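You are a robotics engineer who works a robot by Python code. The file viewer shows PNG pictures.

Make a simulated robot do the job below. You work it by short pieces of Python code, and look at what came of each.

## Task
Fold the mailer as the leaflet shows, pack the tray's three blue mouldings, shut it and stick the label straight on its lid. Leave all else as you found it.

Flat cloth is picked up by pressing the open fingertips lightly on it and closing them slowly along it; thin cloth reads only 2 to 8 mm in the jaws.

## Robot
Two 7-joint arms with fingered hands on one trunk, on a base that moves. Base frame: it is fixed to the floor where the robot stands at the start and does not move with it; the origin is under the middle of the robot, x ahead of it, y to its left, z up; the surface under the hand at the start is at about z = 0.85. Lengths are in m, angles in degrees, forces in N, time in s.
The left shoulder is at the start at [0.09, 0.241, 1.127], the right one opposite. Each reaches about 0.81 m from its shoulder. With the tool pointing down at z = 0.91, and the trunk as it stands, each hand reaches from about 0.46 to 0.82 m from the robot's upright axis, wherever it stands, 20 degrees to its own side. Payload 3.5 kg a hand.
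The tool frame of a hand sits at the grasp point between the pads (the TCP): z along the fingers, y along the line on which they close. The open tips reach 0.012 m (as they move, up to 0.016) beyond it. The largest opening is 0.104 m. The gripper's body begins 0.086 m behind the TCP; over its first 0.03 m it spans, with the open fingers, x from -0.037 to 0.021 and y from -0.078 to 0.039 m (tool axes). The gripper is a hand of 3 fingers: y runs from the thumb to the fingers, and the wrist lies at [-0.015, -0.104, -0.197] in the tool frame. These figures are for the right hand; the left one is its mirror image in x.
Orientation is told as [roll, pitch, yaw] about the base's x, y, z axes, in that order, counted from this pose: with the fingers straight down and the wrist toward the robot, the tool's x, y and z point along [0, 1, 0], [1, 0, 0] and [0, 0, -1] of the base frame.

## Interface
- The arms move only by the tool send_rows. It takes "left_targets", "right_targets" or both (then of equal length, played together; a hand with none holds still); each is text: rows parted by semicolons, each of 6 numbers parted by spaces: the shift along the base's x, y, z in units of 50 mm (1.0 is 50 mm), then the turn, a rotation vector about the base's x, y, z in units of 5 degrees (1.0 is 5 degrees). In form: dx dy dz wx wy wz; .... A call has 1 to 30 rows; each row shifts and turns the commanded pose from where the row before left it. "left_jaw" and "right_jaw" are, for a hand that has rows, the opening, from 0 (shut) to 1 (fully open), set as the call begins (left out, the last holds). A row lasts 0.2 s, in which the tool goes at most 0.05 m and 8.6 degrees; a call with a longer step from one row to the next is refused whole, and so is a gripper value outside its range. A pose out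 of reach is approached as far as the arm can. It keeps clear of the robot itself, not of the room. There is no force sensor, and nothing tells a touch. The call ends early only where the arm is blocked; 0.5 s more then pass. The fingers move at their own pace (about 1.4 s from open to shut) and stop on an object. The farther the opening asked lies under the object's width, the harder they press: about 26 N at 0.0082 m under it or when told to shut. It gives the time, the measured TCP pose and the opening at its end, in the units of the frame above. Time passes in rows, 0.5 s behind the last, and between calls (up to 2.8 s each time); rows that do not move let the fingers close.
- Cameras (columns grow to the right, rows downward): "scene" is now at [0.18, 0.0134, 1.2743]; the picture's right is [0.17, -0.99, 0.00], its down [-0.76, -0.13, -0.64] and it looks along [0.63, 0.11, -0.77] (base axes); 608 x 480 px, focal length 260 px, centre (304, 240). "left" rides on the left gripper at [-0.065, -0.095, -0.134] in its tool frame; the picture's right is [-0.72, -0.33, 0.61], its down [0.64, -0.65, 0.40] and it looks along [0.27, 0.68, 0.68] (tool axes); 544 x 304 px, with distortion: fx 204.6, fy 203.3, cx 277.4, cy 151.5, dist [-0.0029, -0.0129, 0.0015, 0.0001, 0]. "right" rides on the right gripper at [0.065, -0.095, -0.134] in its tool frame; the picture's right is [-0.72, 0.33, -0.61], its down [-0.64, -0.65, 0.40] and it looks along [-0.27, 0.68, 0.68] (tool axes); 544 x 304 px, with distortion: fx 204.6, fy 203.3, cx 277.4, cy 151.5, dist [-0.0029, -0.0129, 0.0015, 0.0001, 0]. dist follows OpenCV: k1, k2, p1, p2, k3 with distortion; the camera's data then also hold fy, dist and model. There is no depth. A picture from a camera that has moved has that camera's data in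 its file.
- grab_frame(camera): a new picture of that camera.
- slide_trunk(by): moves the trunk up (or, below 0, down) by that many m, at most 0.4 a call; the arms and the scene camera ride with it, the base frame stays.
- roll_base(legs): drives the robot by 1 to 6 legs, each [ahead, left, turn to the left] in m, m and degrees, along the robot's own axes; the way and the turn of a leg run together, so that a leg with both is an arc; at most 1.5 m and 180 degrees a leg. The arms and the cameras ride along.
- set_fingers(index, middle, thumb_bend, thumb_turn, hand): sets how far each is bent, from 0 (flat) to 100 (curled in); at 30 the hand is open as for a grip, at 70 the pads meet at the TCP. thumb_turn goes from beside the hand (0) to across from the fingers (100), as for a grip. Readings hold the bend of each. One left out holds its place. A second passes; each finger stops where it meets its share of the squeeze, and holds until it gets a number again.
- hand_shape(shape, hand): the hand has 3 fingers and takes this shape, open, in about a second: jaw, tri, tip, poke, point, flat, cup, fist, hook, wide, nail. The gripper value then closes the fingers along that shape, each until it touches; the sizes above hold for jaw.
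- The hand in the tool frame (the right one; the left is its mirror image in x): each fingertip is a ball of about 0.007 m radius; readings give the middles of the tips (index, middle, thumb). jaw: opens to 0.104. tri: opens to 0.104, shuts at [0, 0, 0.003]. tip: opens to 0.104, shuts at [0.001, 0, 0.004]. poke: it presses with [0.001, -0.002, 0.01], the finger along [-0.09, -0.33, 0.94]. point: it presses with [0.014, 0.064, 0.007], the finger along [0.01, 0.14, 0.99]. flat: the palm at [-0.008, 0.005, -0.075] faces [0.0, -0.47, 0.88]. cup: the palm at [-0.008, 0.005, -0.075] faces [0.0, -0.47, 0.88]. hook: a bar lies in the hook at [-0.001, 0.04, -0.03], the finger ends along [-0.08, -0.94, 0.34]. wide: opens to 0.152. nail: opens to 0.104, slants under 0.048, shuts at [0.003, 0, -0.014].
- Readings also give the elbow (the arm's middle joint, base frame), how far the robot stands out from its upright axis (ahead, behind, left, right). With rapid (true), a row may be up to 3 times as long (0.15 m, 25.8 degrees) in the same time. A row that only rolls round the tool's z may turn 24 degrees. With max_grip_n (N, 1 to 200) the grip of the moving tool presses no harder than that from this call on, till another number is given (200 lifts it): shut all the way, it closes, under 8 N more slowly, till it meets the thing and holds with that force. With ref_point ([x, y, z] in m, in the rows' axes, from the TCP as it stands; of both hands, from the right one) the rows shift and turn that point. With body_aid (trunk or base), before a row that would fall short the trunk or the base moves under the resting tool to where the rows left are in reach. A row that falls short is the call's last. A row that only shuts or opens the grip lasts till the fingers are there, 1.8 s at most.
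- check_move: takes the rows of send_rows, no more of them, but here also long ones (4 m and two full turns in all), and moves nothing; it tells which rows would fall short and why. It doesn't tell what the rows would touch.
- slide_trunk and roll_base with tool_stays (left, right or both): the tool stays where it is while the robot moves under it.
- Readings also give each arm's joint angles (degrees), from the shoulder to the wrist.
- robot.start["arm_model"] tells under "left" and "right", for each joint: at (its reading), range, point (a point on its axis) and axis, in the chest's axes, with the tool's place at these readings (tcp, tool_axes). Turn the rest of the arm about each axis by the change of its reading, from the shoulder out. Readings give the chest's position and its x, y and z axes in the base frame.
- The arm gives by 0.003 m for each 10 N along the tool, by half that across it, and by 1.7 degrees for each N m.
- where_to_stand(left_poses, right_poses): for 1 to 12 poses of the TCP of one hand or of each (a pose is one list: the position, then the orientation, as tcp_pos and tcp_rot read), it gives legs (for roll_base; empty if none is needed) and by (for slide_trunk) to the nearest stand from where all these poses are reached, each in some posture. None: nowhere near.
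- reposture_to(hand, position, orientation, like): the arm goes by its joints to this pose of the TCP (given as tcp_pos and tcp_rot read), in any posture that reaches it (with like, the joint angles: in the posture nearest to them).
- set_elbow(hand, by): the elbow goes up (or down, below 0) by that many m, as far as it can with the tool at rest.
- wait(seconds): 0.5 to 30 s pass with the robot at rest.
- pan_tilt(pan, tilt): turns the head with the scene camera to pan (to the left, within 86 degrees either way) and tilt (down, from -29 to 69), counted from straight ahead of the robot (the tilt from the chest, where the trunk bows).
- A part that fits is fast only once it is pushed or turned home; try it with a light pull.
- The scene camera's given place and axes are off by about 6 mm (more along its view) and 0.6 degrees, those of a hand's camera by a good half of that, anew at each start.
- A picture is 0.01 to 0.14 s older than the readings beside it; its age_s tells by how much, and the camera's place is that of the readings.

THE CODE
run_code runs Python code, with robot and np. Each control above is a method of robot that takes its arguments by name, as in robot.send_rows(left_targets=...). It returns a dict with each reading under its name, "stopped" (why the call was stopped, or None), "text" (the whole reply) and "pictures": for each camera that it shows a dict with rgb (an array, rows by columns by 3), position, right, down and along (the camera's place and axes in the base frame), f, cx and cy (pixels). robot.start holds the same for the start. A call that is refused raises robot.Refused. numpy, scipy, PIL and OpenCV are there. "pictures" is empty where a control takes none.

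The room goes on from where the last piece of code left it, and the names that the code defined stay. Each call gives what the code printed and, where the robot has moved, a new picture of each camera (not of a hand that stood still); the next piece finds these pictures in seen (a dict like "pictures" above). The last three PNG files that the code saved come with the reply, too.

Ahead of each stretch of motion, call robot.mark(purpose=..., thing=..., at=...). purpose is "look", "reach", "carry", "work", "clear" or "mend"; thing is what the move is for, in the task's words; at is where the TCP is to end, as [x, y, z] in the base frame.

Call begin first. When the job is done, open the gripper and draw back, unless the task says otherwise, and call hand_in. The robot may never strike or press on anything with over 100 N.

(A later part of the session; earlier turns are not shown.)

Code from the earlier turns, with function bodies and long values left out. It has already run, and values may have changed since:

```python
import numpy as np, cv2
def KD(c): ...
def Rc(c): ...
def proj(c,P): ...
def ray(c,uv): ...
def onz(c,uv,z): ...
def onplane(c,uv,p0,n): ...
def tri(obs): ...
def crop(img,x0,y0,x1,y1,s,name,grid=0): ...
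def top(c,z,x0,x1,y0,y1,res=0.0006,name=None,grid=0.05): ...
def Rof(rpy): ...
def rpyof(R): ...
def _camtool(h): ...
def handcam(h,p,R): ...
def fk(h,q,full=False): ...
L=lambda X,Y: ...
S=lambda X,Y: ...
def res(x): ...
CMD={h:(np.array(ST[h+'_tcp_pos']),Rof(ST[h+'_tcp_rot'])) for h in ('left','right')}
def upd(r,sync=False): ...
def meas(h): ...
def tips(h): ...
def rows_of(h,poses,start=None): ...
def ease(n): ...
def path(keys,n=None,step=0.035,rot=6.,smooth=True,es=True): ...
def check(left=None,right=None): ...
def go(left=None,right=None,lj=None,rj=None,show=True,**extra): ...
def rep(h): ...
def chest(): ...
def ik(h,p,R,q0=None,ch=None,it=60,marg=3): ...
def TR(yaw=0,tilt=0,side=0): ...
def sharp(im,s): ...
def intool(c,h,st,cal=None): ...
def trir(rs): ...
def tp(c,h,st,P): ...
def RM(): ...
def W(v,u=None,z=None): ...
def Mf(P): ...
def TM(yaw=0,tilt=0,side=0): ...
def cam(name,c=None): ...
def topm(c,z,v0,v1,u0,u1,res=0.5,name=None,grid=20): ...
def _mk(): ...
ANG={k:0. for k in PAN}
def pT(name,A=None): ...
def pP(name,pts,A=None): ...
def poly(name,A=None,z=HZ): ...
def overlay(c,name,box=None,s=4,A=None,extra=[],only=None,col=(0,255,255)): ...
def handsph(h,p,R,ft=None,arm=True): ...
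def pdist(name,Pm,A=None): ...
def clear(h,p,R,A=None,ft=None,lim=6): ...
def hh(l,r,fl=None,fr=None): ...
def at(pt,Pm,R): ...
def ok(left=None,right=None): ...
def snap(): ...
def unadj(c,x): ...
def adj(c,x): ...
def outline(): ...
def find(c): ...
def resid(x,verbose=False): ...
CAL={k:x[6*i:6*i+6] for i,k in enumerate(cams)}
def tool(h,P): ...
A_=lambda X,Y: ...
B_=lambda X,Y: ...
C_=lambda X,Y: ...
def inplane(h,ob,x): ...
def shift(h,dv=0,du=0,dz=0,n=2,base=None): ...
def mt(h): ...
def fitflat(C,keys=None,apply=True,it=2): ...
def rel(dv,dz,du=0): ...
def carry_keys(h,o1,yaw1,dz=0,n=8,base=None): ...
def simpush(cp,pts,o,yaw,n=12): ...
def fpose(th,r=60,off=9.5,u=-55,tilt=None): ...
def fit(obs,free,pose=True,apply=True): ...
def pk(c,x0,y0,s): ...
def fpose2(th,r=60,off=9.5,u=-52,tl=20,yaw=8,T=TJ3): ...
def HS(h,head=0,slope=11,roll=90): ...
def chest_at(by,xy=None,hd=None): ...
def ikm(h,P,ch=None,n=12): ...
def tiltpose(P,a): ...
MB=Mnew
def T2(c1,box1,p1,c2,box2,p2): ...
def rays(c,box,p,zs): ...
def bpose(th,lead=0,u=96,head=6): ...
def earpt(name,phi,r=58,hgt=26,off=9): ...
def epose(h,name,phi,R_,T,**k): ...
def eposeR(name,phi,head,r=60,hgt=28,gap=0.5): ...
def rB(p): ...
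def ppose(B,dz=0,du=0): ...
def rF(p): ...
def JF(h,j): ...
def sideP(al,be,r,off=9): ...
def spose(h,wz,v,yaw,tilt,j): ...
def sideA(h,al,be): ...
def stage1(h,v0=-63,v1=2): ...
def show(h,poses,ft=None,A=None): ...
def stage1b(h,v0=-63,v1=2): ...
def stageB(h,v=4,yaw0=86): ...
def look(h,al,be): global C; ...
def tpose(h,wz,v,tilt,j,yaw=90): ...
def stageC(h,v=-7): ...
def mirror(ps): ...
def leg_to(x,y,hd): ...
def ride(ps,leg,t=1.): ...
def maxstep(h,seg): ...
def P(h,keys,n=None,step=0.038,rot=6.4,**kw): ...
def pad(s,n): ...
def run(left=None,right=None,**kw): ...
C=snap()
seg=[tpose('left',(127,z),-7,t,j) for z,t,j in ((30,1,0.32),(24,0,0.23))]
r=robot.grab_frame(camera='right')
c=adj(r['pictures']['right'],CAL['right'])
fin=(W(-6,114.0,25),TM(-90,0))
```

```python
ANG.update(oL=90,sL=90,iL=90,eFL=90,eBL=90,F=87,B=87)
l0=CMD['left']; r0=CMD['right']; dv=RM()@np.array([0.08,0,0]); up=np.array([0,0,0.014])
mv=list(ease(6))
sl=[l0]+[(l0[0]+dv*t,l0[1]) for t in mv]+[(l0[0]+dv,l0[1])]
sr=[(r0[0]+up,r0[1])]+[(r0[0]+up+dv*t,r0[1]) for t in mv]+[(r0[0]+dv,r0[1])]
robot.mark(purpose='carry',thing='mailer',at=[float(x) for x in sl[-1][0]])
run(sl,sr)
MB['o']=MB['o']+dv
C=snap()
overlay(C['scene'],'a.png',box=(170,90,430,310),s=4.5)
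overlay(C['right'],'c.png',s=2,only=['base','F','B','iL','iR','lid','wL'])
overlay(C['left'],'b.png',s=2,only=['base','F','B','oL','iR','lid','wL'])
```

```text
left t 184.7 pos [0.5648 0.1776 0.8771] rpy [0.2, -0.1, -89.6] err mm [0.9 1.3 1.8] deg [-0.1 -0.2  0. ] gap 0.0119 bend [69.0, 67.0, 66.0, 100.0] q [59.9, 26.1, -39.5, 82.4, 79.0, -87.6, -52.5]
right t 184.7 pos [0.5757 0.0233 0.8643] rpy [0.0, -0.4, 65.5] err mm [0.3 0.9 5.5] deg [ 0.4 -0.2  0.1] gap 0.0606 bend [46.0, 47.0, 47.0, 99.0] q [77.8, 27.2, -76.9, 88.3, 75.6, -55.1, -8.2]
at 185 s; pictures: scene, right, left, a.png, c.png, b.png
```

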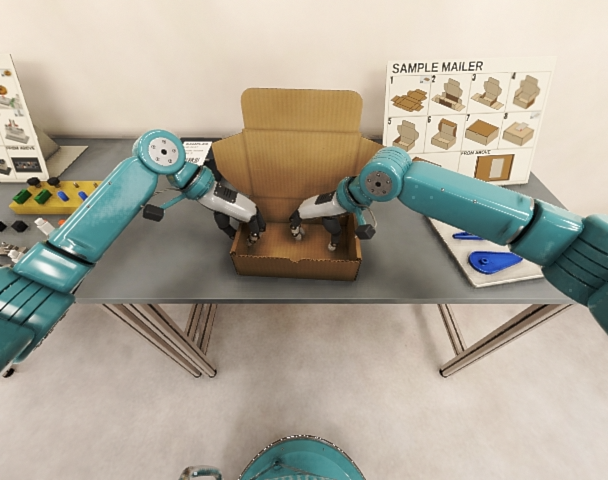

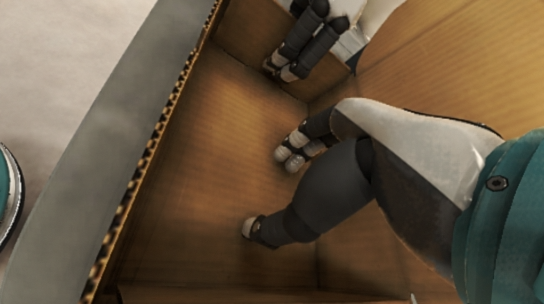

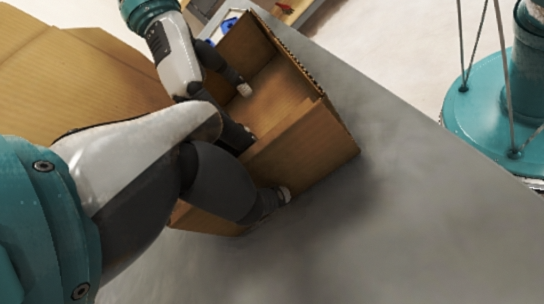

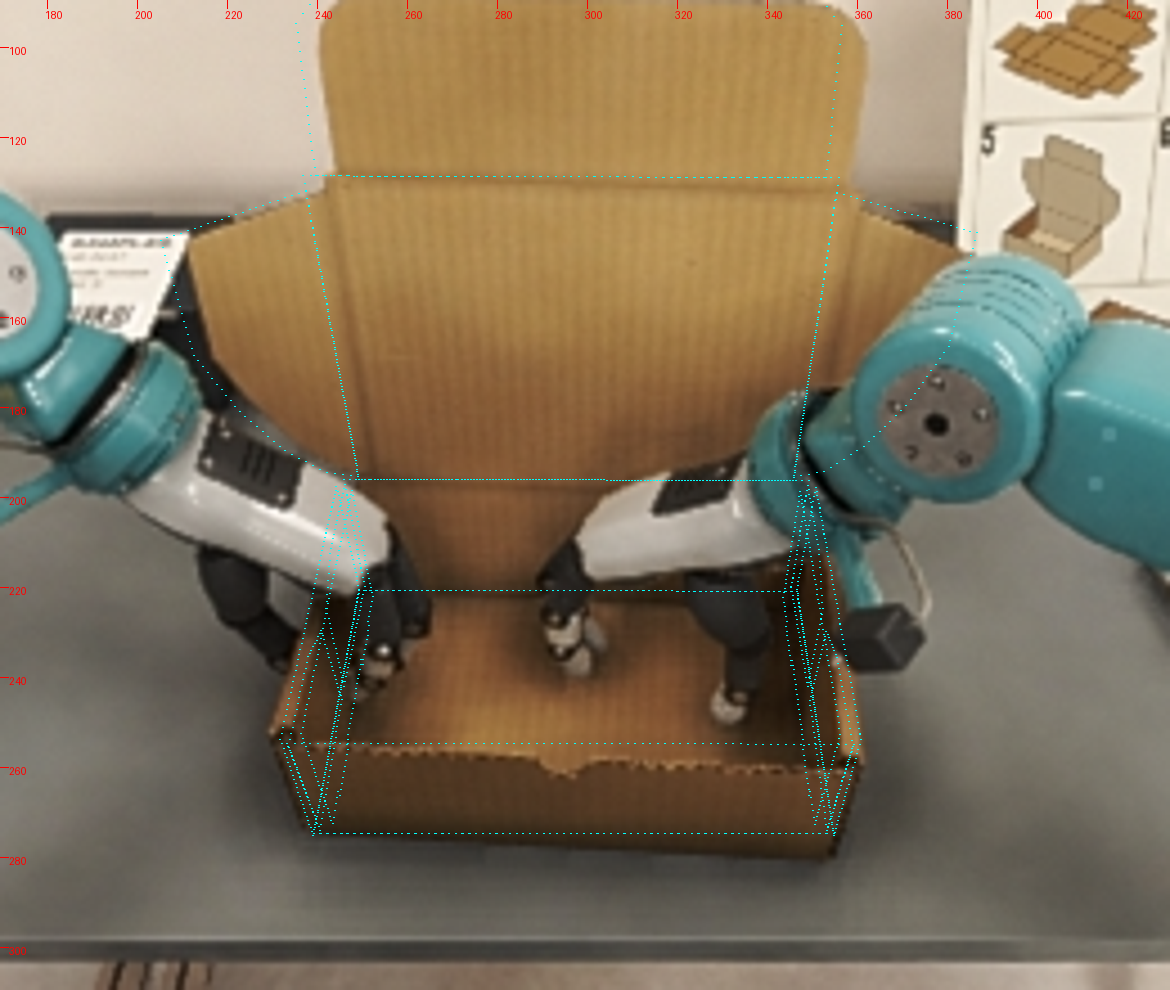

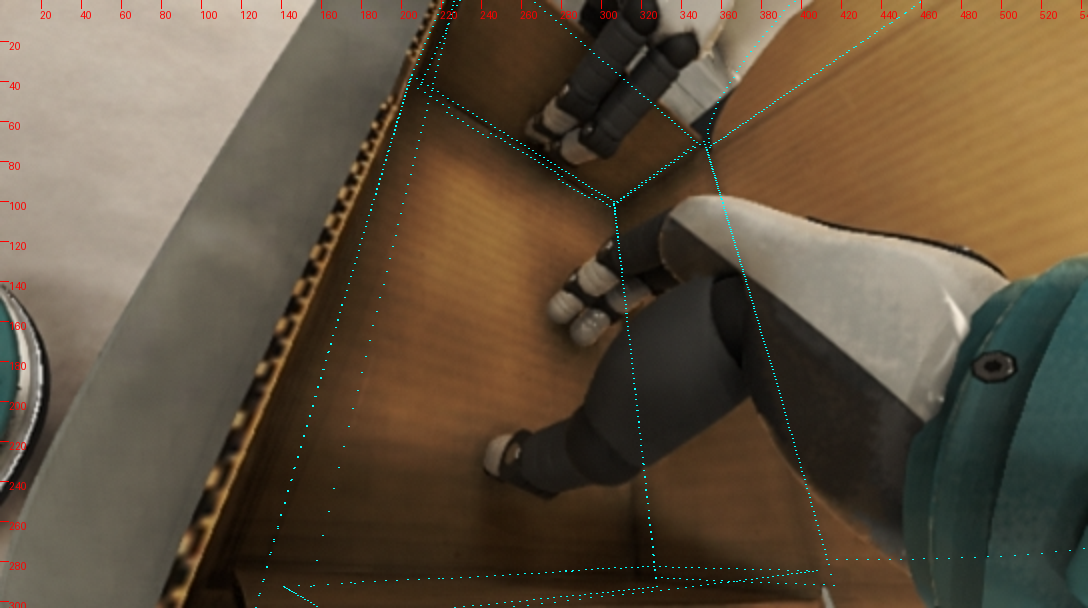

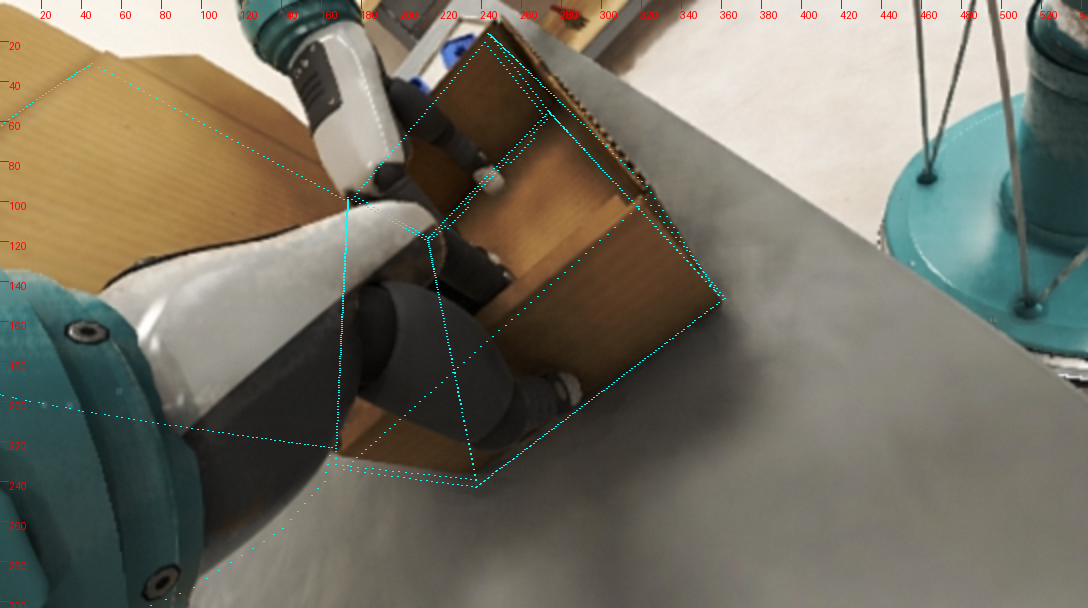

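```python
s_=pk(C['scene'],170,90,4.5); r_=pk(C['right'],0,0,2); l_=pk(C['left'],0,0,2)
Ftop=((-150,-100,1.5),(-150,100,1.5)); Bcre=((77,-100,3),(77,100,3)); Lcre=((151,-100,3),(151,100,3)); Tcre=((301,-100,3),(301,100,3))
obs=[s_('F',Ftop,330,748),s_('F',Ftop,800,768),s_('base',((-78.5,-100,0),(-78.5,100,0)),340,838),s_('base',((-78.5,-100,0),(-78.5,100,0)),800,857),
 s_('base',Bcre,450,597),s_('B',Lcre,420,486),s_('B',Lcre,600,490),s_('lid',Tcre,400,179),s_('lid',Tcre,800,190),
 s_('lid',(301,107,3),325,176),s_('wL',(274,171,3),188,238),s_('wR',(295,-107,3),862,208),s_('wR',((295,-107,3),(274,-171,3)),960,249),
 r_('F',Ftop,180,560),r_('F',Ftop,330,215),r_('F',Ftop,420,30),r_('base',(75.5,109.7,3),614,208),r_('B',(151,107,3),713,152),
 l_('oL',(-78,118,0),722,303),l_('oL',(78,118,0),482,475),l_('F',Ftop,520,38),l_('F',Ftop,632,165)]
fit(obs,['F','B','lid','wL','wR'])
print(MB)
overlay(C['scene'],'a.png',box=(170,70,430,310),s=4.5)
overlay(C['right'],'c.png',s=2,only=['base','F','B','iL','iR','lid','wL'])
overlay(C['left'],'b.png',s=2,only=['base','F','B','oL','iR','lid','wL','wR','tuck'])
```

```text
shift [-7.  -3.4] dyaw -3.51 {'F': np.float64(85.4), 'B': np.float64(86.9), 'lid': np.float64(-0.9), 'wL': np.float64(0.7), 'wR': np.float64(4.7)} res [ 0.4  1.2  0.2  1.4 -1.1 -0.4  0.4 -0.2  0.3  0.1 -0.1 -0.9 -0.4 -0.   0.1  0.  -0.2 -1.3 -0.1  0.4  4.  -3.   2.3  2.8  0.1 -4.6 -0.   1.5  1.7]
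{'o': array([0.5636, 0.059 , 0.8503]), 'yaw': np.float64(-3.1599000333944103)}
at 185 s; pictures: a.png, c.png, b.png
```

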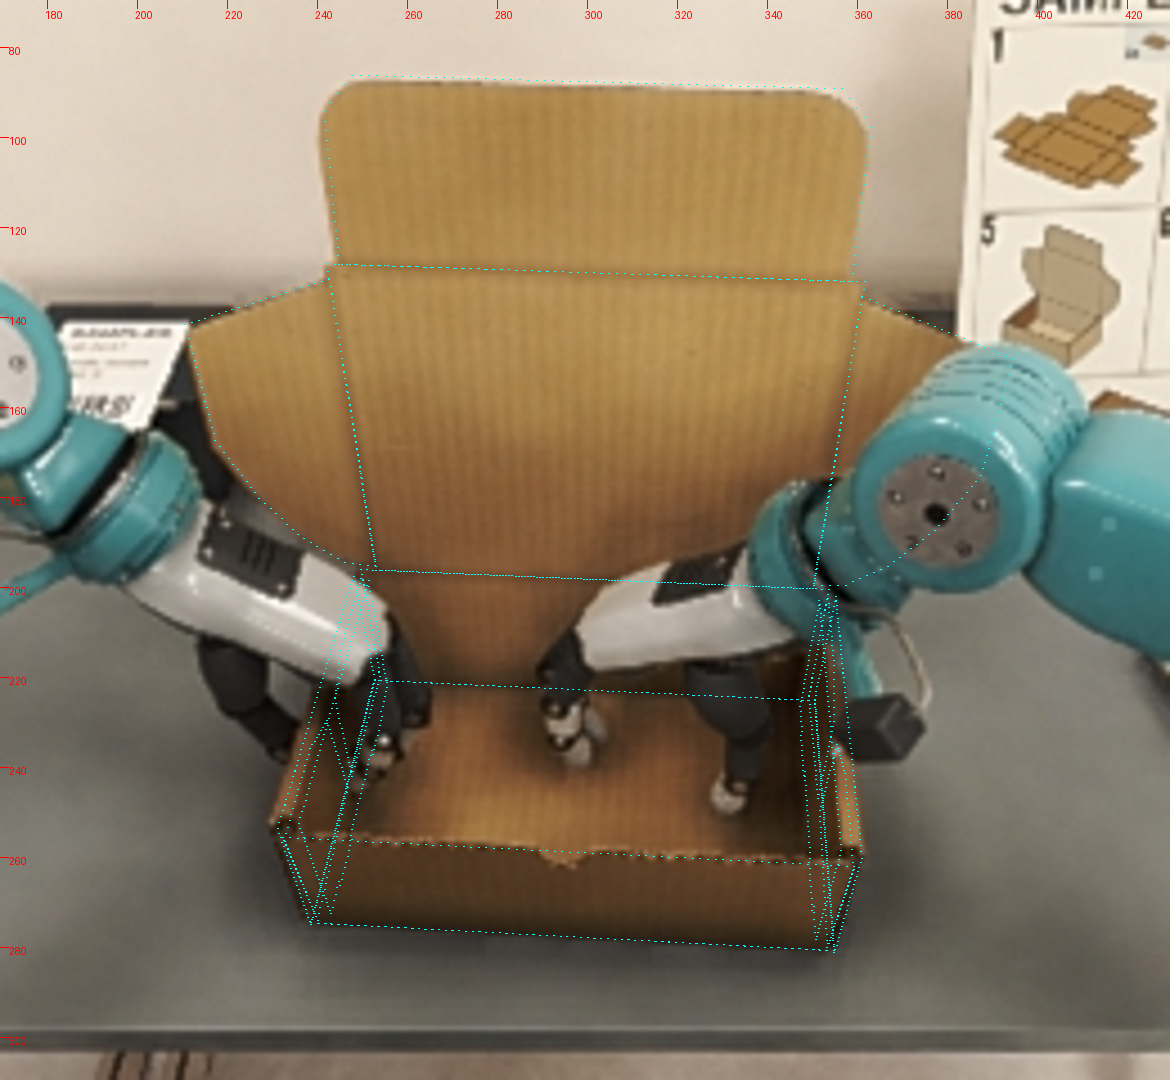

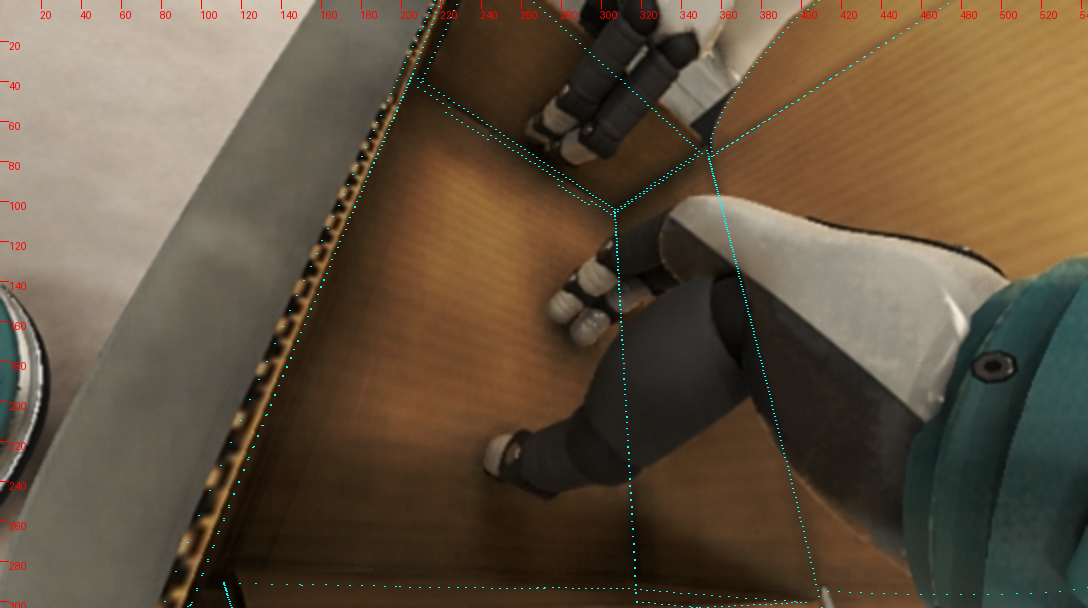

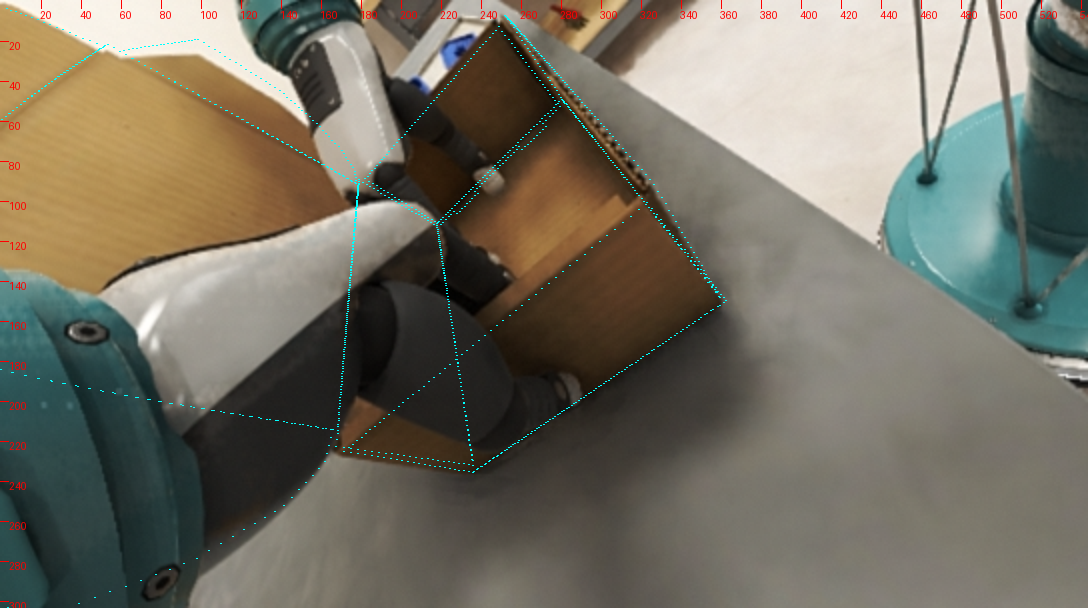

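```python
ANG['wR']=-9; ANG['wL']=0; ANG['lid']=0; ANG['B']=86.5
def wingA(h,phi,th=0):
    A=dict(ANG); A['w'+('L' if h=='left' else 'R')]=phi; A['lid']=ANG['lid']+th; return A
def wingP(h,phi,r,s,th=0,off=8.7):
    n='wL' if h=='left' else 'wR'; sg=1 if h=='left' else -1
    return pP(n,[(151+s,sg*(107+r),1.5-off)],wingA(h,phi,th))[0]
def wsweep(h,j=0.6,tilt=45,end=100):
    sg=1 if h=='left' else -1; out=[]
    for phi,r,th in ((2,55,0),(15,55,4),(28,54,6),(41,53,6),(54,52,5),(67,50,4),(80,48,2),(91,47,1),(end,46,0)):
        out.append((phi,th,at(JF(h,j)[0],wingP(h,phi,r,74,th),TM(-sg*90,tilt))))
    return out
WL=wsweep('left')
R45=TM(-90,45); l0=CMD['left']
behind=at(JF('left',.6)[0],wingP('left',-16,57,74),R45)
keys=[(l0[0]+[0,0,0.03],l0[1]),(l0[0]+[0,0.002,0.07],TM(-88,4)),at(JF('left',.6)[0],(35,150,135),TM(-90,28)),at(JF('left',.6)[0],(80,192,149),TM(-90,42)),at(JF('left',.6)[0],(108,184,149),R45),behind]
sl=[l0]+P('left',keys)
show('left',sl,JF('left',.6))
for phi,th,ps in WL:
    print(phi,end=' '); show('left',[ps],JF('left',.6),wingA('left',phi,th))
q=None
for ps in sl+[w[2] for w in WL]:
    k=ik('left',*ps,q0=q); q=k[0]; print(np.round(q),np.round(k[1],4),np.round(k[3][3],2),np.round(k[3][5],2))
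print(ok(left=sl+[w[2] for w in WL]))
```

```text
[0.564 0.176 0.875] [  0.   0. -90.] tips [[-10, 79, 21], [7, 80, 21], [-9, 156, 22]] {}
[0.564 0.176 0.897] [  0.   0. -90.] tips [[-10, 79, 43], [7, 80, 43], [-9, 156, 44]] {}
[0.564 0.177 0.931] [ -0.  -2. -90.] tips [[-10, 79, 78], [7, 80, 78], [-8, 157, 76]] {}
[0.565 0.181 0.951] [ -0.  -7. -91.] tips [[-10, 84, 102], [7, 84, 102], [-6, 161, 93]] {}
[0.577 0.198 0.961] [ -0. -14. -92.] tips [[0, 102, 116], [17, 102, 116], [5, 177, 98]] {}
[0.597 0.223 0.967] [ -0. -22. -93.] tips [[19, 128, 127], [36, 129, 127], [24, 201, 100]] {}
[0.618 0.245 0.972] [  0. -29. -93.] tips [[38, 154, 136], [55, 154, 136], [44, 222, 100]] {}
[0.639 0.268 0.975] [  0. -36. -93.] tips [[58, 179, 144], [75, 179, 144], [64, 242, 99]] {'wL': ('middletip', 5.3)}
[0.664 0.277 0.977] [ -0. -42. -93.] tips [[82, 192, 149], [99, 192, 149], [88, 250, 98]] {}
[0.689 0.264 0.975] [ -0. -45. -93.] tips [[108, 182, 149], [125, 182, 149], [114, 238, 95]] {}
[0.69  0.242 0.974] [ -0. -45. -93.] tips [[110, 159, 148], [127, 159, 148], [116, 215, 94]] {}
2 [0.673 0.245 0.975] [  0. -45. -93.] tips [[93, 162, 149], [110, 162, 149], [99, 218, 95]] {'wL': ('index', -2.9)}
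15 [0.655 0.246 0.975] [  0. -45. -93.] tips [[75, 162, 149], [92, 162, 149], [81, 218, 95]] {'wL': ('indextip', 0.2)}
28 [0.641 0.244 0.975] [  0. -45. -93.] tips [[61, 159, 149], [78, 159, 149], [67, 214, 94]] {'wL': ('indextip', 0.2)}
41 [0.63  0.238 0.974] [  0. -45. -93.] tips [[50, 153, 148], [67, 153, 148], [56, 208, 94]] {'wL': ('indextip', 0.2)}
54 [0.622 0.23  0.974] [  0. -45. -93.] tips [[43, 145, 148], [60, 145, 148], [49, 200, 94]] {'wL': ('indextip', 0.2)}
67 [0.617 0.221 0.975] [  0. -45. -93.] tips [[38, 135, 149], [55, 135, 149], [44, 190, 95]] {'wL': ('indextip', 0.2)}
80 [0.616 0.21  0.977] [  0. -45. -93.] tips [[38, 124, 151], [55, 124, 151], [44, 179, 97]] {'wL': ('indextip', 0.2)}
91 [0.615 0.201 0.977] [  0. -45. -93.] tips [[38, 115, 151], [55, 115, 151], [44, 170, 97]] {'wL': ('middletip', -0.1)}
100 [0.616 0.194 0.978] [  0. -45. -93.] tips [[39, 108, 152], [56, 108, 152], [45, 163, 98]] {'wL': ('middletip', -2.7)}
[ 60.  26. -40.  82.  79. -88. -53.] 0.0 [0.34 0.41 1.  ] [0.58 0.28 1.07]
[ 62.  26. -39.  83.  80. -90. -50.] 0.0 [0.34 0.41 1.01] [0.58 0.28 1.09]
[ 64.  26. -37.  84.  83. -92. -49.] 0.0 [0.35 0.41 1.02] [0.58 0.29 1.12]
[ 65.  27. -34.  83.  88. -93. -52.] 0.0 [0.35 0.41 1.02] [0.58 0.31 1.13]
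[ 64.  28. -30.  77.  93. -93. -58.] 0.0 [0.35 0.42 1.02] [0.6  0.35 1.13]
[ 66.  27. -26.  65.  98. -95. -68.] 0.0001 [0.35 0.42 1.03] [0.62 0.39 1.11]
[ 71.  25. -24.  47. 102. -99. -79.] 0.0 [0.37 0.41 1.05] [0.64 0.43 1.09]
[  84.   21.  -24.   15.  101. -105.  -97.] 0.0036 [0.39 0.39 1.11] [0.66 0.47 1.07]
[  79.   23.  -18.   22.  103. -105.  -93.] 0.0329 [0.38 0.4  1.09] [0.65 0.48 1.07]
[  78.   21.  -16.   22.  103. -104.  -92.] 0.0519 [0.39 0.39 1.08] [0.65 0.47 1.06]
[  78.   19.  -15.   22.  102. -102.  -92.] 0.0469 [0.39 0.38 1.08] [0.66 0.45 1.06]
[  78.   19.  -14.   22.  101. -103.  -93.] 0.0345 [0.39 0.38 1.08] [0.66 0.45 1.05]
[  77.   19.  -13.   22.  100. -105.  -93.] 0.0212 [0.39 0.38 1.08] [0.66 0.46 1.05]
[  77.   19.  -12.   21.  100. -105.  -94.] 0.0091 [0.39 0.38 1.08] [0.66 0.46 1.04]
[  77.   18.  -12.   21.  100. -106.  -94.] 0.0001 [0.39 0.38 1.07] [0.66 0.45 1.04]
[  70.   19.  -11.   34.  101. -104.  -87.] 0.0001 [0.37 0.38 1.04] [0.65 0.44 1.04]
[  67.   19.  -10.   40.  102. -102.  -84.] 0.0 [0.37 0.38 1.03] [0.64 0.43 1.04]
[  66.   18.  -10.   43.  102. -101.  -82.] 0.0 [0.37 0.38 1.02] [0.64 0.42 1.04]
[  65.   17.  -10.   45.  102. -100.  -81.] 0.0001 [0.37 0.38 1.02] [0.64 0.41 1.04]
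[ 65.  17. -10.  46. 102. -99. -80.] 0.0 [0.37 0.37 1.02] [0.64 0.41 1.04]
left hand would fall short: row 8, 9, 10 (row 8: the arm is stretched; short by 0.005 m and 1.0 degrees; another posture of the arm reaches the last pose; with body_aid the robot looks for a place from which the rows are in reach)
left fingertips at the last pose, as now bent (base frame): [[0.612, 0.184, 0.984], [0.626, 0.183, 0.985], [0.618, 0.198, 0.973]]
False
at 185 s; pictures: scene
```

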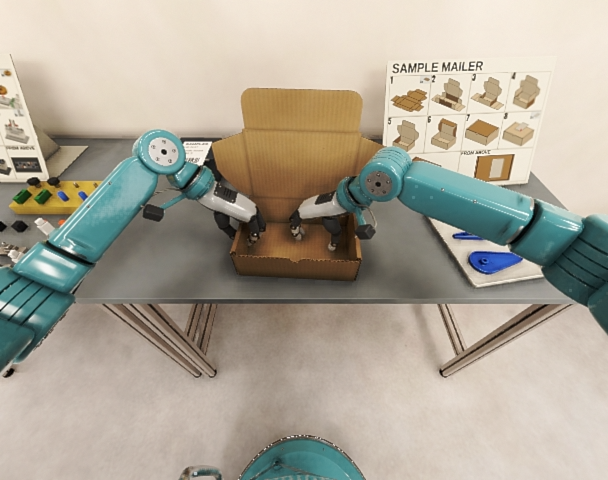

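```python
def phimax(h,ps,ft,th=0,lo=-40,hi=150):
    """wing angle to which the hand pushes the wing (searching from the far side)"""
    n='wL' if h=='left' else 'wR'; S=handsph(h,*ps,ft); Cc=Mf(np.array([s[0] for s in S])); r=np.array([s[1] for s in S])*1000
    for phi in np.arange(hi,lo,-1.):
        d=pdist(n,Cc,wingA(h,phi,th))-r
        if d.min()<0: return phi,S[d.argmin()][2]
    return None
for yaw,tilt in ((75,45),(70,35),(65,45),(60,45),(60,60),(65,30)):
    ps=at(JF('left',.6)[0],wingP('left',-18,57,74),TM(-yaw,tilt)); ps2=at(JF('left',.6)[0],(108,184,149),TM(-yaw,tilt))
    print(yaw,tilt,ikm('left',ps,n=3),ikm('left',ps2,n=3),phimax('left',ps,JF('left',.6)),clear('left',*ps2,None,JF('left',.6),15))
```

```text
75 45 (20, [77.0, 20.0, -18.0, 22.0, 106.0, -90.0, -91.0], np.float64(1.072)) None (np.float64(-9.0), 'index') {}
70 35 (39, [71.0, 29.0, -32.0, 49.0, 111.0, -76.0, -74.0], np.float64(1.05)) (35, [72.0, 31.0, -32.0, 45.0, 112.0, -80.0, -76.0], np.float64(1.056)) (np.float64(-6.0), 'index') {}
65 45 (47, [61.0, 31.0, -26.0, 56.0, 117.0, -68.0, -76.0], np.float64(1.014)) (43, [62.0, 32.0, -25.0, 53.0, 118.0, -72.0, -78.0], np.float64(1.02)) (np.float64(-6.0), 'index') {}
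60 45 (48, [56.0, 34.0, -26.0, 66.0, 116.0, -60.0, -71.0], np.float64(1.001)) (47, [57.0, 35.0, -25.0, 64.0, 117.0, -63.0, -73.0], np.float64(1.006)) (np.float64(-3.0), 'index') {}
60 60 (44, [50.0, 21.0, -6.0, 58.0, 114.0, -69.0, -84.0], np.float64(0.962)) (43, [51.0, 23.0, -5.0, 55.0, 116.0, -72.0, -85.0], np.float64(0.969)) (np.float64(-5.0), 'index') {}
65 30 (45, [69.0, 34.0, -35.0, 60.0, 106.0, -70.0, -63.0], np.float64(1.046)) (42, [69.0, 35.0, -34.0, 58.0, 108.0, -73.0, -65.0], np.float64(1.05)) (np.float64(-3.0), 'index') {'wL': ('index', 14.5)}
at 185 s; pictures: none, as the robot has not moved
```

```python
def wsweep(h,j=0.6,tilt=45,yaw=66,end=100):
    sg=1 if h=='left' else -1; out=[]
    for phi,r,th in ((-3,54,0),(11,54,4),(25,53,6),(39,52,6),(53,51,5),(67,49,4),(80,47,2),(91,46,1),(end,45,0)):
        out.append((phi,th,at(JF(h,j)[0],wingP(h,phi,r,74,th),TM(-sg*yaw,tilt))))
    return out
def wapproach(h,j=0.6,yaw=66,phi0=-22):
    sg=1 if h=='left' else -1; R45=TM(-sg*yaw,45); f=JF(h,j)[0]
    b=wingP(h,phi0,55,74)
    return [at(f,(35,sg*152,135),TM(-sg*(yaw+10),28)),at(f,(78,sg*192,149),TM(-sg*(yaw+2),42)),at(f,(b[0]-6,sg*184,149),R45),at(f,b,R45)]
WL=wsweep('left')
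keys=[(l0[0]+[0,0,0.03],l0[1]),(l0[0]+[0,0.002,0.07],TM(-84,4))]+wapproach('left')
sl=[l0]+P('left',keys,n=12)
show('left',sl,JF('left',.6))
for phi,th,ps in WL:
    print(phi,phimax('left',ps,JF('left',.6),th),end=' '); show('left',[ps],JF('left',.6),wingA('left',phi,th))
q=None
for ps in sl+[w[2] for w in WL]:
    k=ik('left',*ps,q0=q); q=k[0]; print(np.round(q),np.round(k[1],4),np.round(k[3][3],2),np.round(k[3][5],2))
print(ok(left=sl+[w[2] for w in WL]),maxstep('left',sl+[w[2] for w in WL]))
```

```text
[0.564 0.176 0.875] [  0.   0. -90.] tips [[-10, 79, 21], [7, 80, 21], [-9, 156, 22]] {}
[0.564 0.176 0.894] [  0.   0. -90.] tips [[-10, 79, 40], [7, 80, 40], [-9, 156, 41]] {}
[0.564 0.177 0.921] [  0.  -1. -89.] tips [[-9, 79, 68], [8, 80, 68], [-9, 157, 67]] {}
[0.564 0.179 0.947] [  0.  -5. -87.] tips [[-8, 81, 96], [9, 83, 96], [-10, 158, 90]] {}
[0.569 0.189 0.956] [  0. -10. -85.] tips [[-3, 91, 109], [14, 93, 109], [-8, 167, 96]] {}
[0.58  0.208 0.963] [  0. -17. -83.] tips [[9, 111, 120], [25, 114, 120], [1, 186, 99]] {}
[0.594 0.23  0.968] [  0. -23. -81.] tips [[23, 136, 129], [40, 139, 129], [14, 207, 100]] {}
[0.609 0.248 0.972] [  0. -29. -78.] tips [[38, 156, 137], [55, 160, 137], [27, 223, 100]] {}
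[0.623 0.266 0.975] [  0. -35. -75.] tips [[53, 176, 143], [69, 181, 143], [39, 239, 100]] {}
[0.64  0.277 0.977] [  0. -40. -72.] tips [[70, 190, 148], [86, 196, 148], [54, 248, 99]] {}
[0.666 0.274 0.976] [  0. -44. -70.] tips [[97, 190, 149], [112, 196, 149], [80, 244, 96]] {}
[0.68  0.259 0.975] [  0. -45. -69.] tips [[112, 176, 148], [127, 183, 148], [94, 229, 94]] {}
[0.682 0.237 0.974] [  0. -45. -69.] tips [[115, 155, 147], [130, 162, 147], [98, 208, 93]] {'wL': ('index', 5.1)}
-3 (np.float64(6.0), 'index') [0.665 0.244 0.975] [  0. -45. -69.] tips [[98, 160, 149], [113, 167, 149], [80, 214, 94]] {'wL': ('index', -6.9)}
11 (np.float64(15.0), 'index') [0.646 0.246 0.975] [  0. -45. -69.] tips [[79, 162, 149], [95, 169, 149], [62, 215, 95]] {'wL': ('index', -3.5)}
25 (np.float64(25.0), 'index') [0.631 0.244 0.975] [  0. -45. -69.] tips [[64, 159, 149], [79, 166, 149], [47, 212, 95]] {'wL': ('index', -0.7)}
39 (np.float64(38.0), 'indextip') [0.619 0.239 0.974] [  0. -45. -69.] tips [[52, 153, 148], [68, 160, 148], [35, 206, 94]] {'wL': ('indextip', 0.2)}
53 (np.float64(52.0), 'indextip') [0.611 0.231 0.975] [  0. -45. -69.] tips [[44, 145, 148], [60, 152, 148], [27, 198, 94]] {'wL': ('indextip', 0.2)}
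67 (np.float64(66.0), 'indextip') [0.605 0.221 0.975] [  0. -45. -69.] tips [[39, 134, 149], [55, 141, 149], [22, 187, 95]] {'wL': ('indextip', 0.2)}
80 (np.float64(79.0), 'indextip') [0.604 0.21  0.977] [  0. -45. -69.] tips [[39, 124, 151], [54, 131, 151], [22, 177, 96]] {'wL': ('indextip', 0.2)}
91 (np.float64(90.0), 'indextip') [0.604 0.202 0.977] [  0. -45. -69.] tips [[39, 115, 151], [54, 122, 151], [22, 168, 97]] {'wL': ('indextip', 0.2)}
100 (np.float64(99.0), 'indextip') [0.605 0.194 0.978] [  0. -45. -69.] tips [[40, 108, 152], [56, 115, 152], [23, 161, 98]] {'wL': ('indextip', 0.2)}
[ 60.  26. -40.  82.  79. -88. -53.] 0.0 [0.34 0.41 1.  ] [0.58 0.28 1.07]
[ 62.  26. -39.  83.  80. -89. -51.] 0.0 [0.34 0.41 1.01] [0.58 0.28 1.09]
[ 63.  27. -37.  85.  82. -91. -48.] 0.0 [0.35 0.41 1.01] [0.58 0.29 1.12]
[ 64.  28. -35.  86.  84. -91. -46.] 0.0 [0.35 0.42 1.02] [0.57 0.3  1.13]
[ 61.  29. -31.  86.  87. -89. -47.] 0.0 [0.34 0.43 1.01] [0.57 0.33 1.13]
[ 59.  31. -26.  84.  91. -87. -51.] 0.0 [0.33 0.44 1.01] [0.57 0.36 1.12]
[ 58.  32. -22.  78.  96. -86. -57.] 0.0 [0.32 0.44 1.01] [0.58 0.4  1.11]
[ 57.  32. -18.  73. 100. -85. -62.] 0.0 [0.32 0.44 1.  ] [0.59 0.44 1.09]
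[ 56.  32. -14.  68. 102. -83. -66.] 0.0 [0.32 0.44 1.  ] [0.59 0.46 1.08]
[ 56.  31. -12.  63. 105. -82. -70.] 0.0 [0.32 0.44 1.  ] [0.59 0.48 1.06]
[ 60.  28. -11.  54. 105. -81. -75.] 0.0 [0.34 0.43 1.01] [0.61 0.48 1.05]
[ 61.  25. -12.  51. 104. -79. -77.] 0.0 [0.34 0.41 1.01] [0.62 0.46 1.04]
[ 60.  24. -12.  53. 103. -76. -75.] 0.0 [0.34 0.41 1.  ] [0.62 0.44 1.04]
[ 56.  26. -11.  60. 104. -76. -72.] 0.0 [0.33 0.42 0.99] [0.6  0.45 1.04]
[ 52.  28. -10.  68. 105. -75. -69.] 0.0 [0.31 0.43 0.98] [0.58 0.45 1.04]
[ 48.  29.  -9.  74. 105. -74. -66.] 0.0 [0.3  0.43 0.97] [0.57 0.45 1.04]
[ 46.  29.  -9.  78. 105. -73. -65.] 0.0 [0.29 0.44 0.96] [0.56 0.44 1.04]
[ 44.  30.  -9.  82. 104. -71. -63.] 0.0 [0.28 0.44 0.96] [0.55 0.44 1.04]
[ 42.  29.  -9.  84. 104. -70. -61.] 0.0 [0.28 0.43 0.95] [0.54 0.43 1.04]
[ 42.  29. -10.  86. 103. -69. -60.] 0.0 [0.28 0.43 0.95] [0.54 0.42 1.04]
[ 42.  28. -10.  87. 102. -68. -59.] 0.0001 [0.28 0.43 0.95] [0.54 0.41 1.04]
[ 43.  28. -11.  87. 101. -67. -58.] 0.0001 [0.28 0.43 0.95] [0.54 0.4  1.04]
True (np.float64(0.0273), np.float64(6.8))
at 185 s; pictures: scene
```

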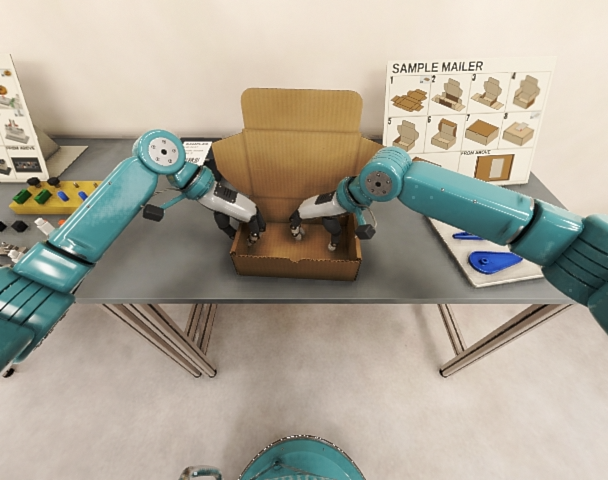

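```python
robot.mark(purpose='reach',thing="lid's left wing",at=[float(x) for x in sl[-1][0]])
r=run(left=sl,lj=0.6,max_grip_n=200)
print(np.round(Mf(tips('left'))).tolist())
def lookw(h,phi,th=0):
    global C
    print(np.round(Mf(tips(h))).tolist())
    C=snap(); A=wingA(h,phi,th); n='R' if h=='right' else 'L'; o='left' if h=='right' else 'right'
    only=['B','lid','tuck','w'+n,'s'+n]
    overlay(C['scene'],'a.png',box=(160,70,440,290),s=4,extra=list(tips(h)),A=A,only=only+['F'])
    overlay(C[h],'c.png',s=2,extra=list(tips(h)),A=A,only=only)
    overlay(C[o],'b.png',s=2,A=A,only=only,extra=list(tips(h)))
lookw('left',0)
```

```text
left t 189.2 pos [0.6825 0.238  0.9731] rpy [-0.4, -44.8, -68.8] err mm [ 0.9  0.8 -0.5] deg [0.1 0.3 0.1] gap 0.0604 bend [46.0, 46.0, 48.0, 100.0] q [60.3, 23.1, -11.2, 53.3, 102.2, -77.1, -74.4]
[[114.0, 156.0, 147.0], [131.0, 162.0, 147.0], [98.0, 208.0, 93.0]]
[[114.0, 156.0, 147.0], [131.0, 162.0, 147.0], [98.0, 208.0, 93.0]]
at 189 s; pictures: scene, left, a.png, c.png, b.png
```

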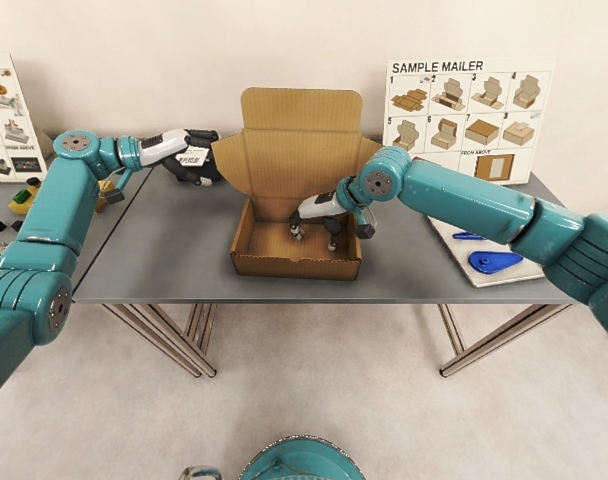

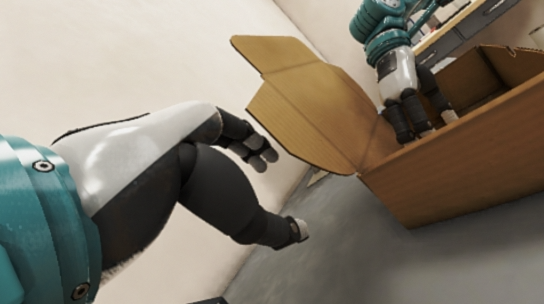

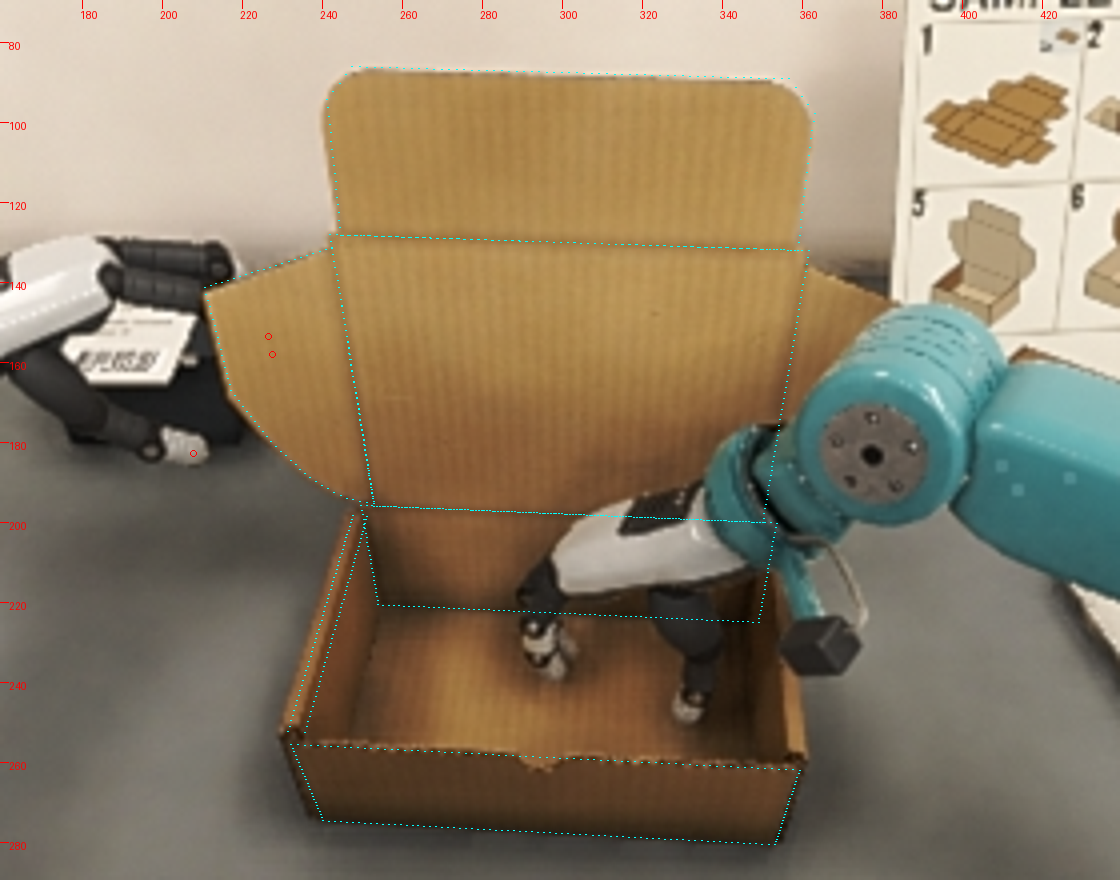

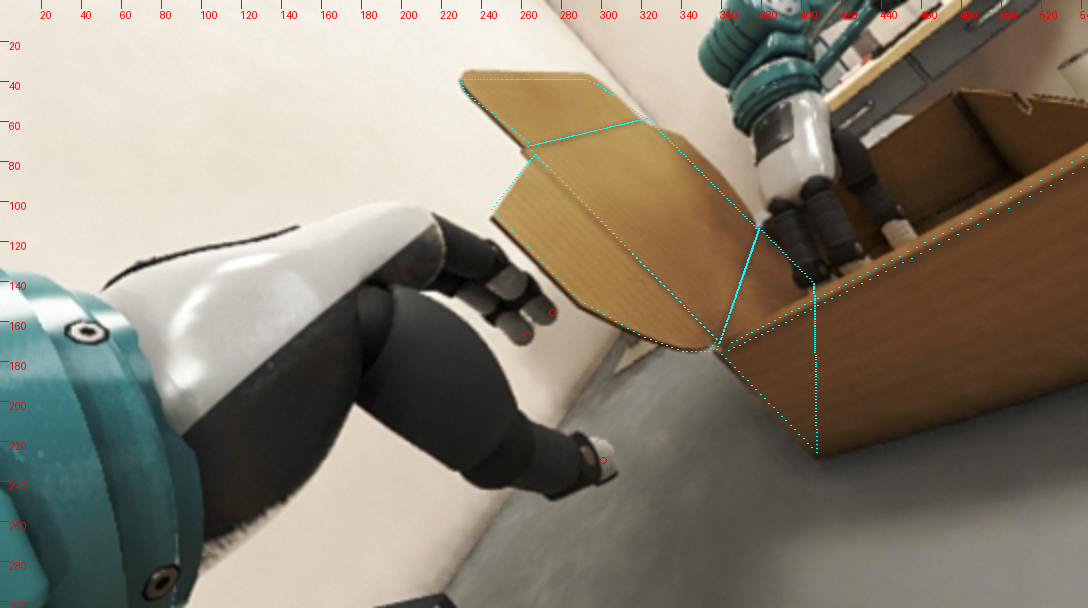

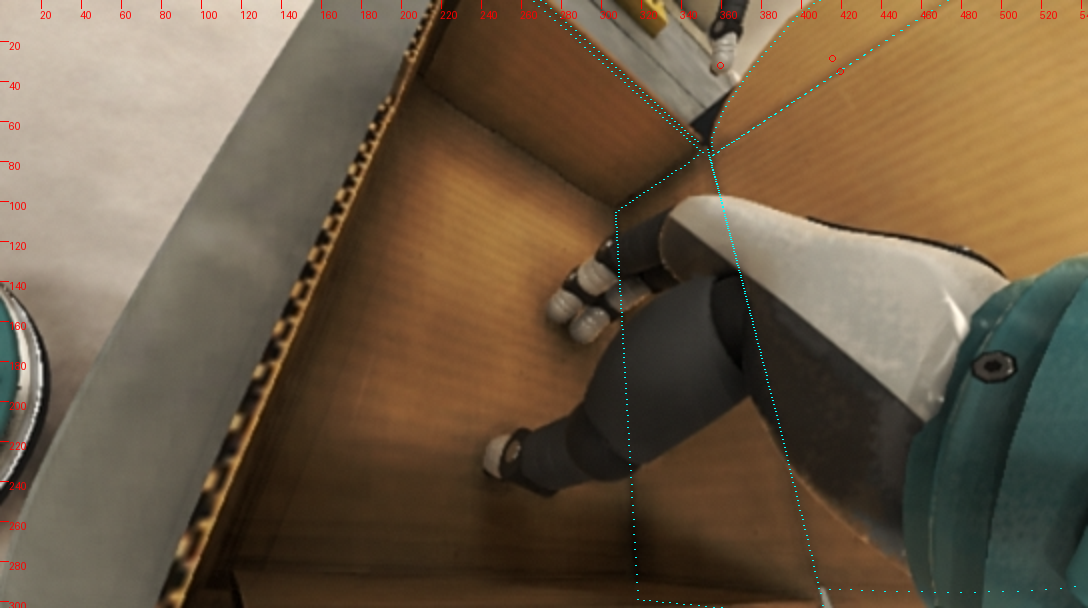

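```python
robot.mark(purpose='work',thing="lid's left wing",at=[float(x) for x in WL[-1][2][0]])
run(left=[w[2] for w in WL[:5]])
lookw('left',53,5)
```

```text
left t 190.7 pos [0.6103 0.2319 0.9751] rpy [-0.6, -44.8, -68.4] err mm [-0.3  0.9  0.6] deg [0.  0.5 0.3] gap 0.0613 bend [47.0, 46.0, 46.0, 100.0] q [43.4, 30.0, -8.6, 81.9, 104.6, -71.0, -62.3]
[[43.0, 146.0, 148.0], [60.0, 153.0, 149.0], [26.0, 198.0, 95.0]]
at 191 s; pictures: scene, left, a.png, c.png, b.png
```

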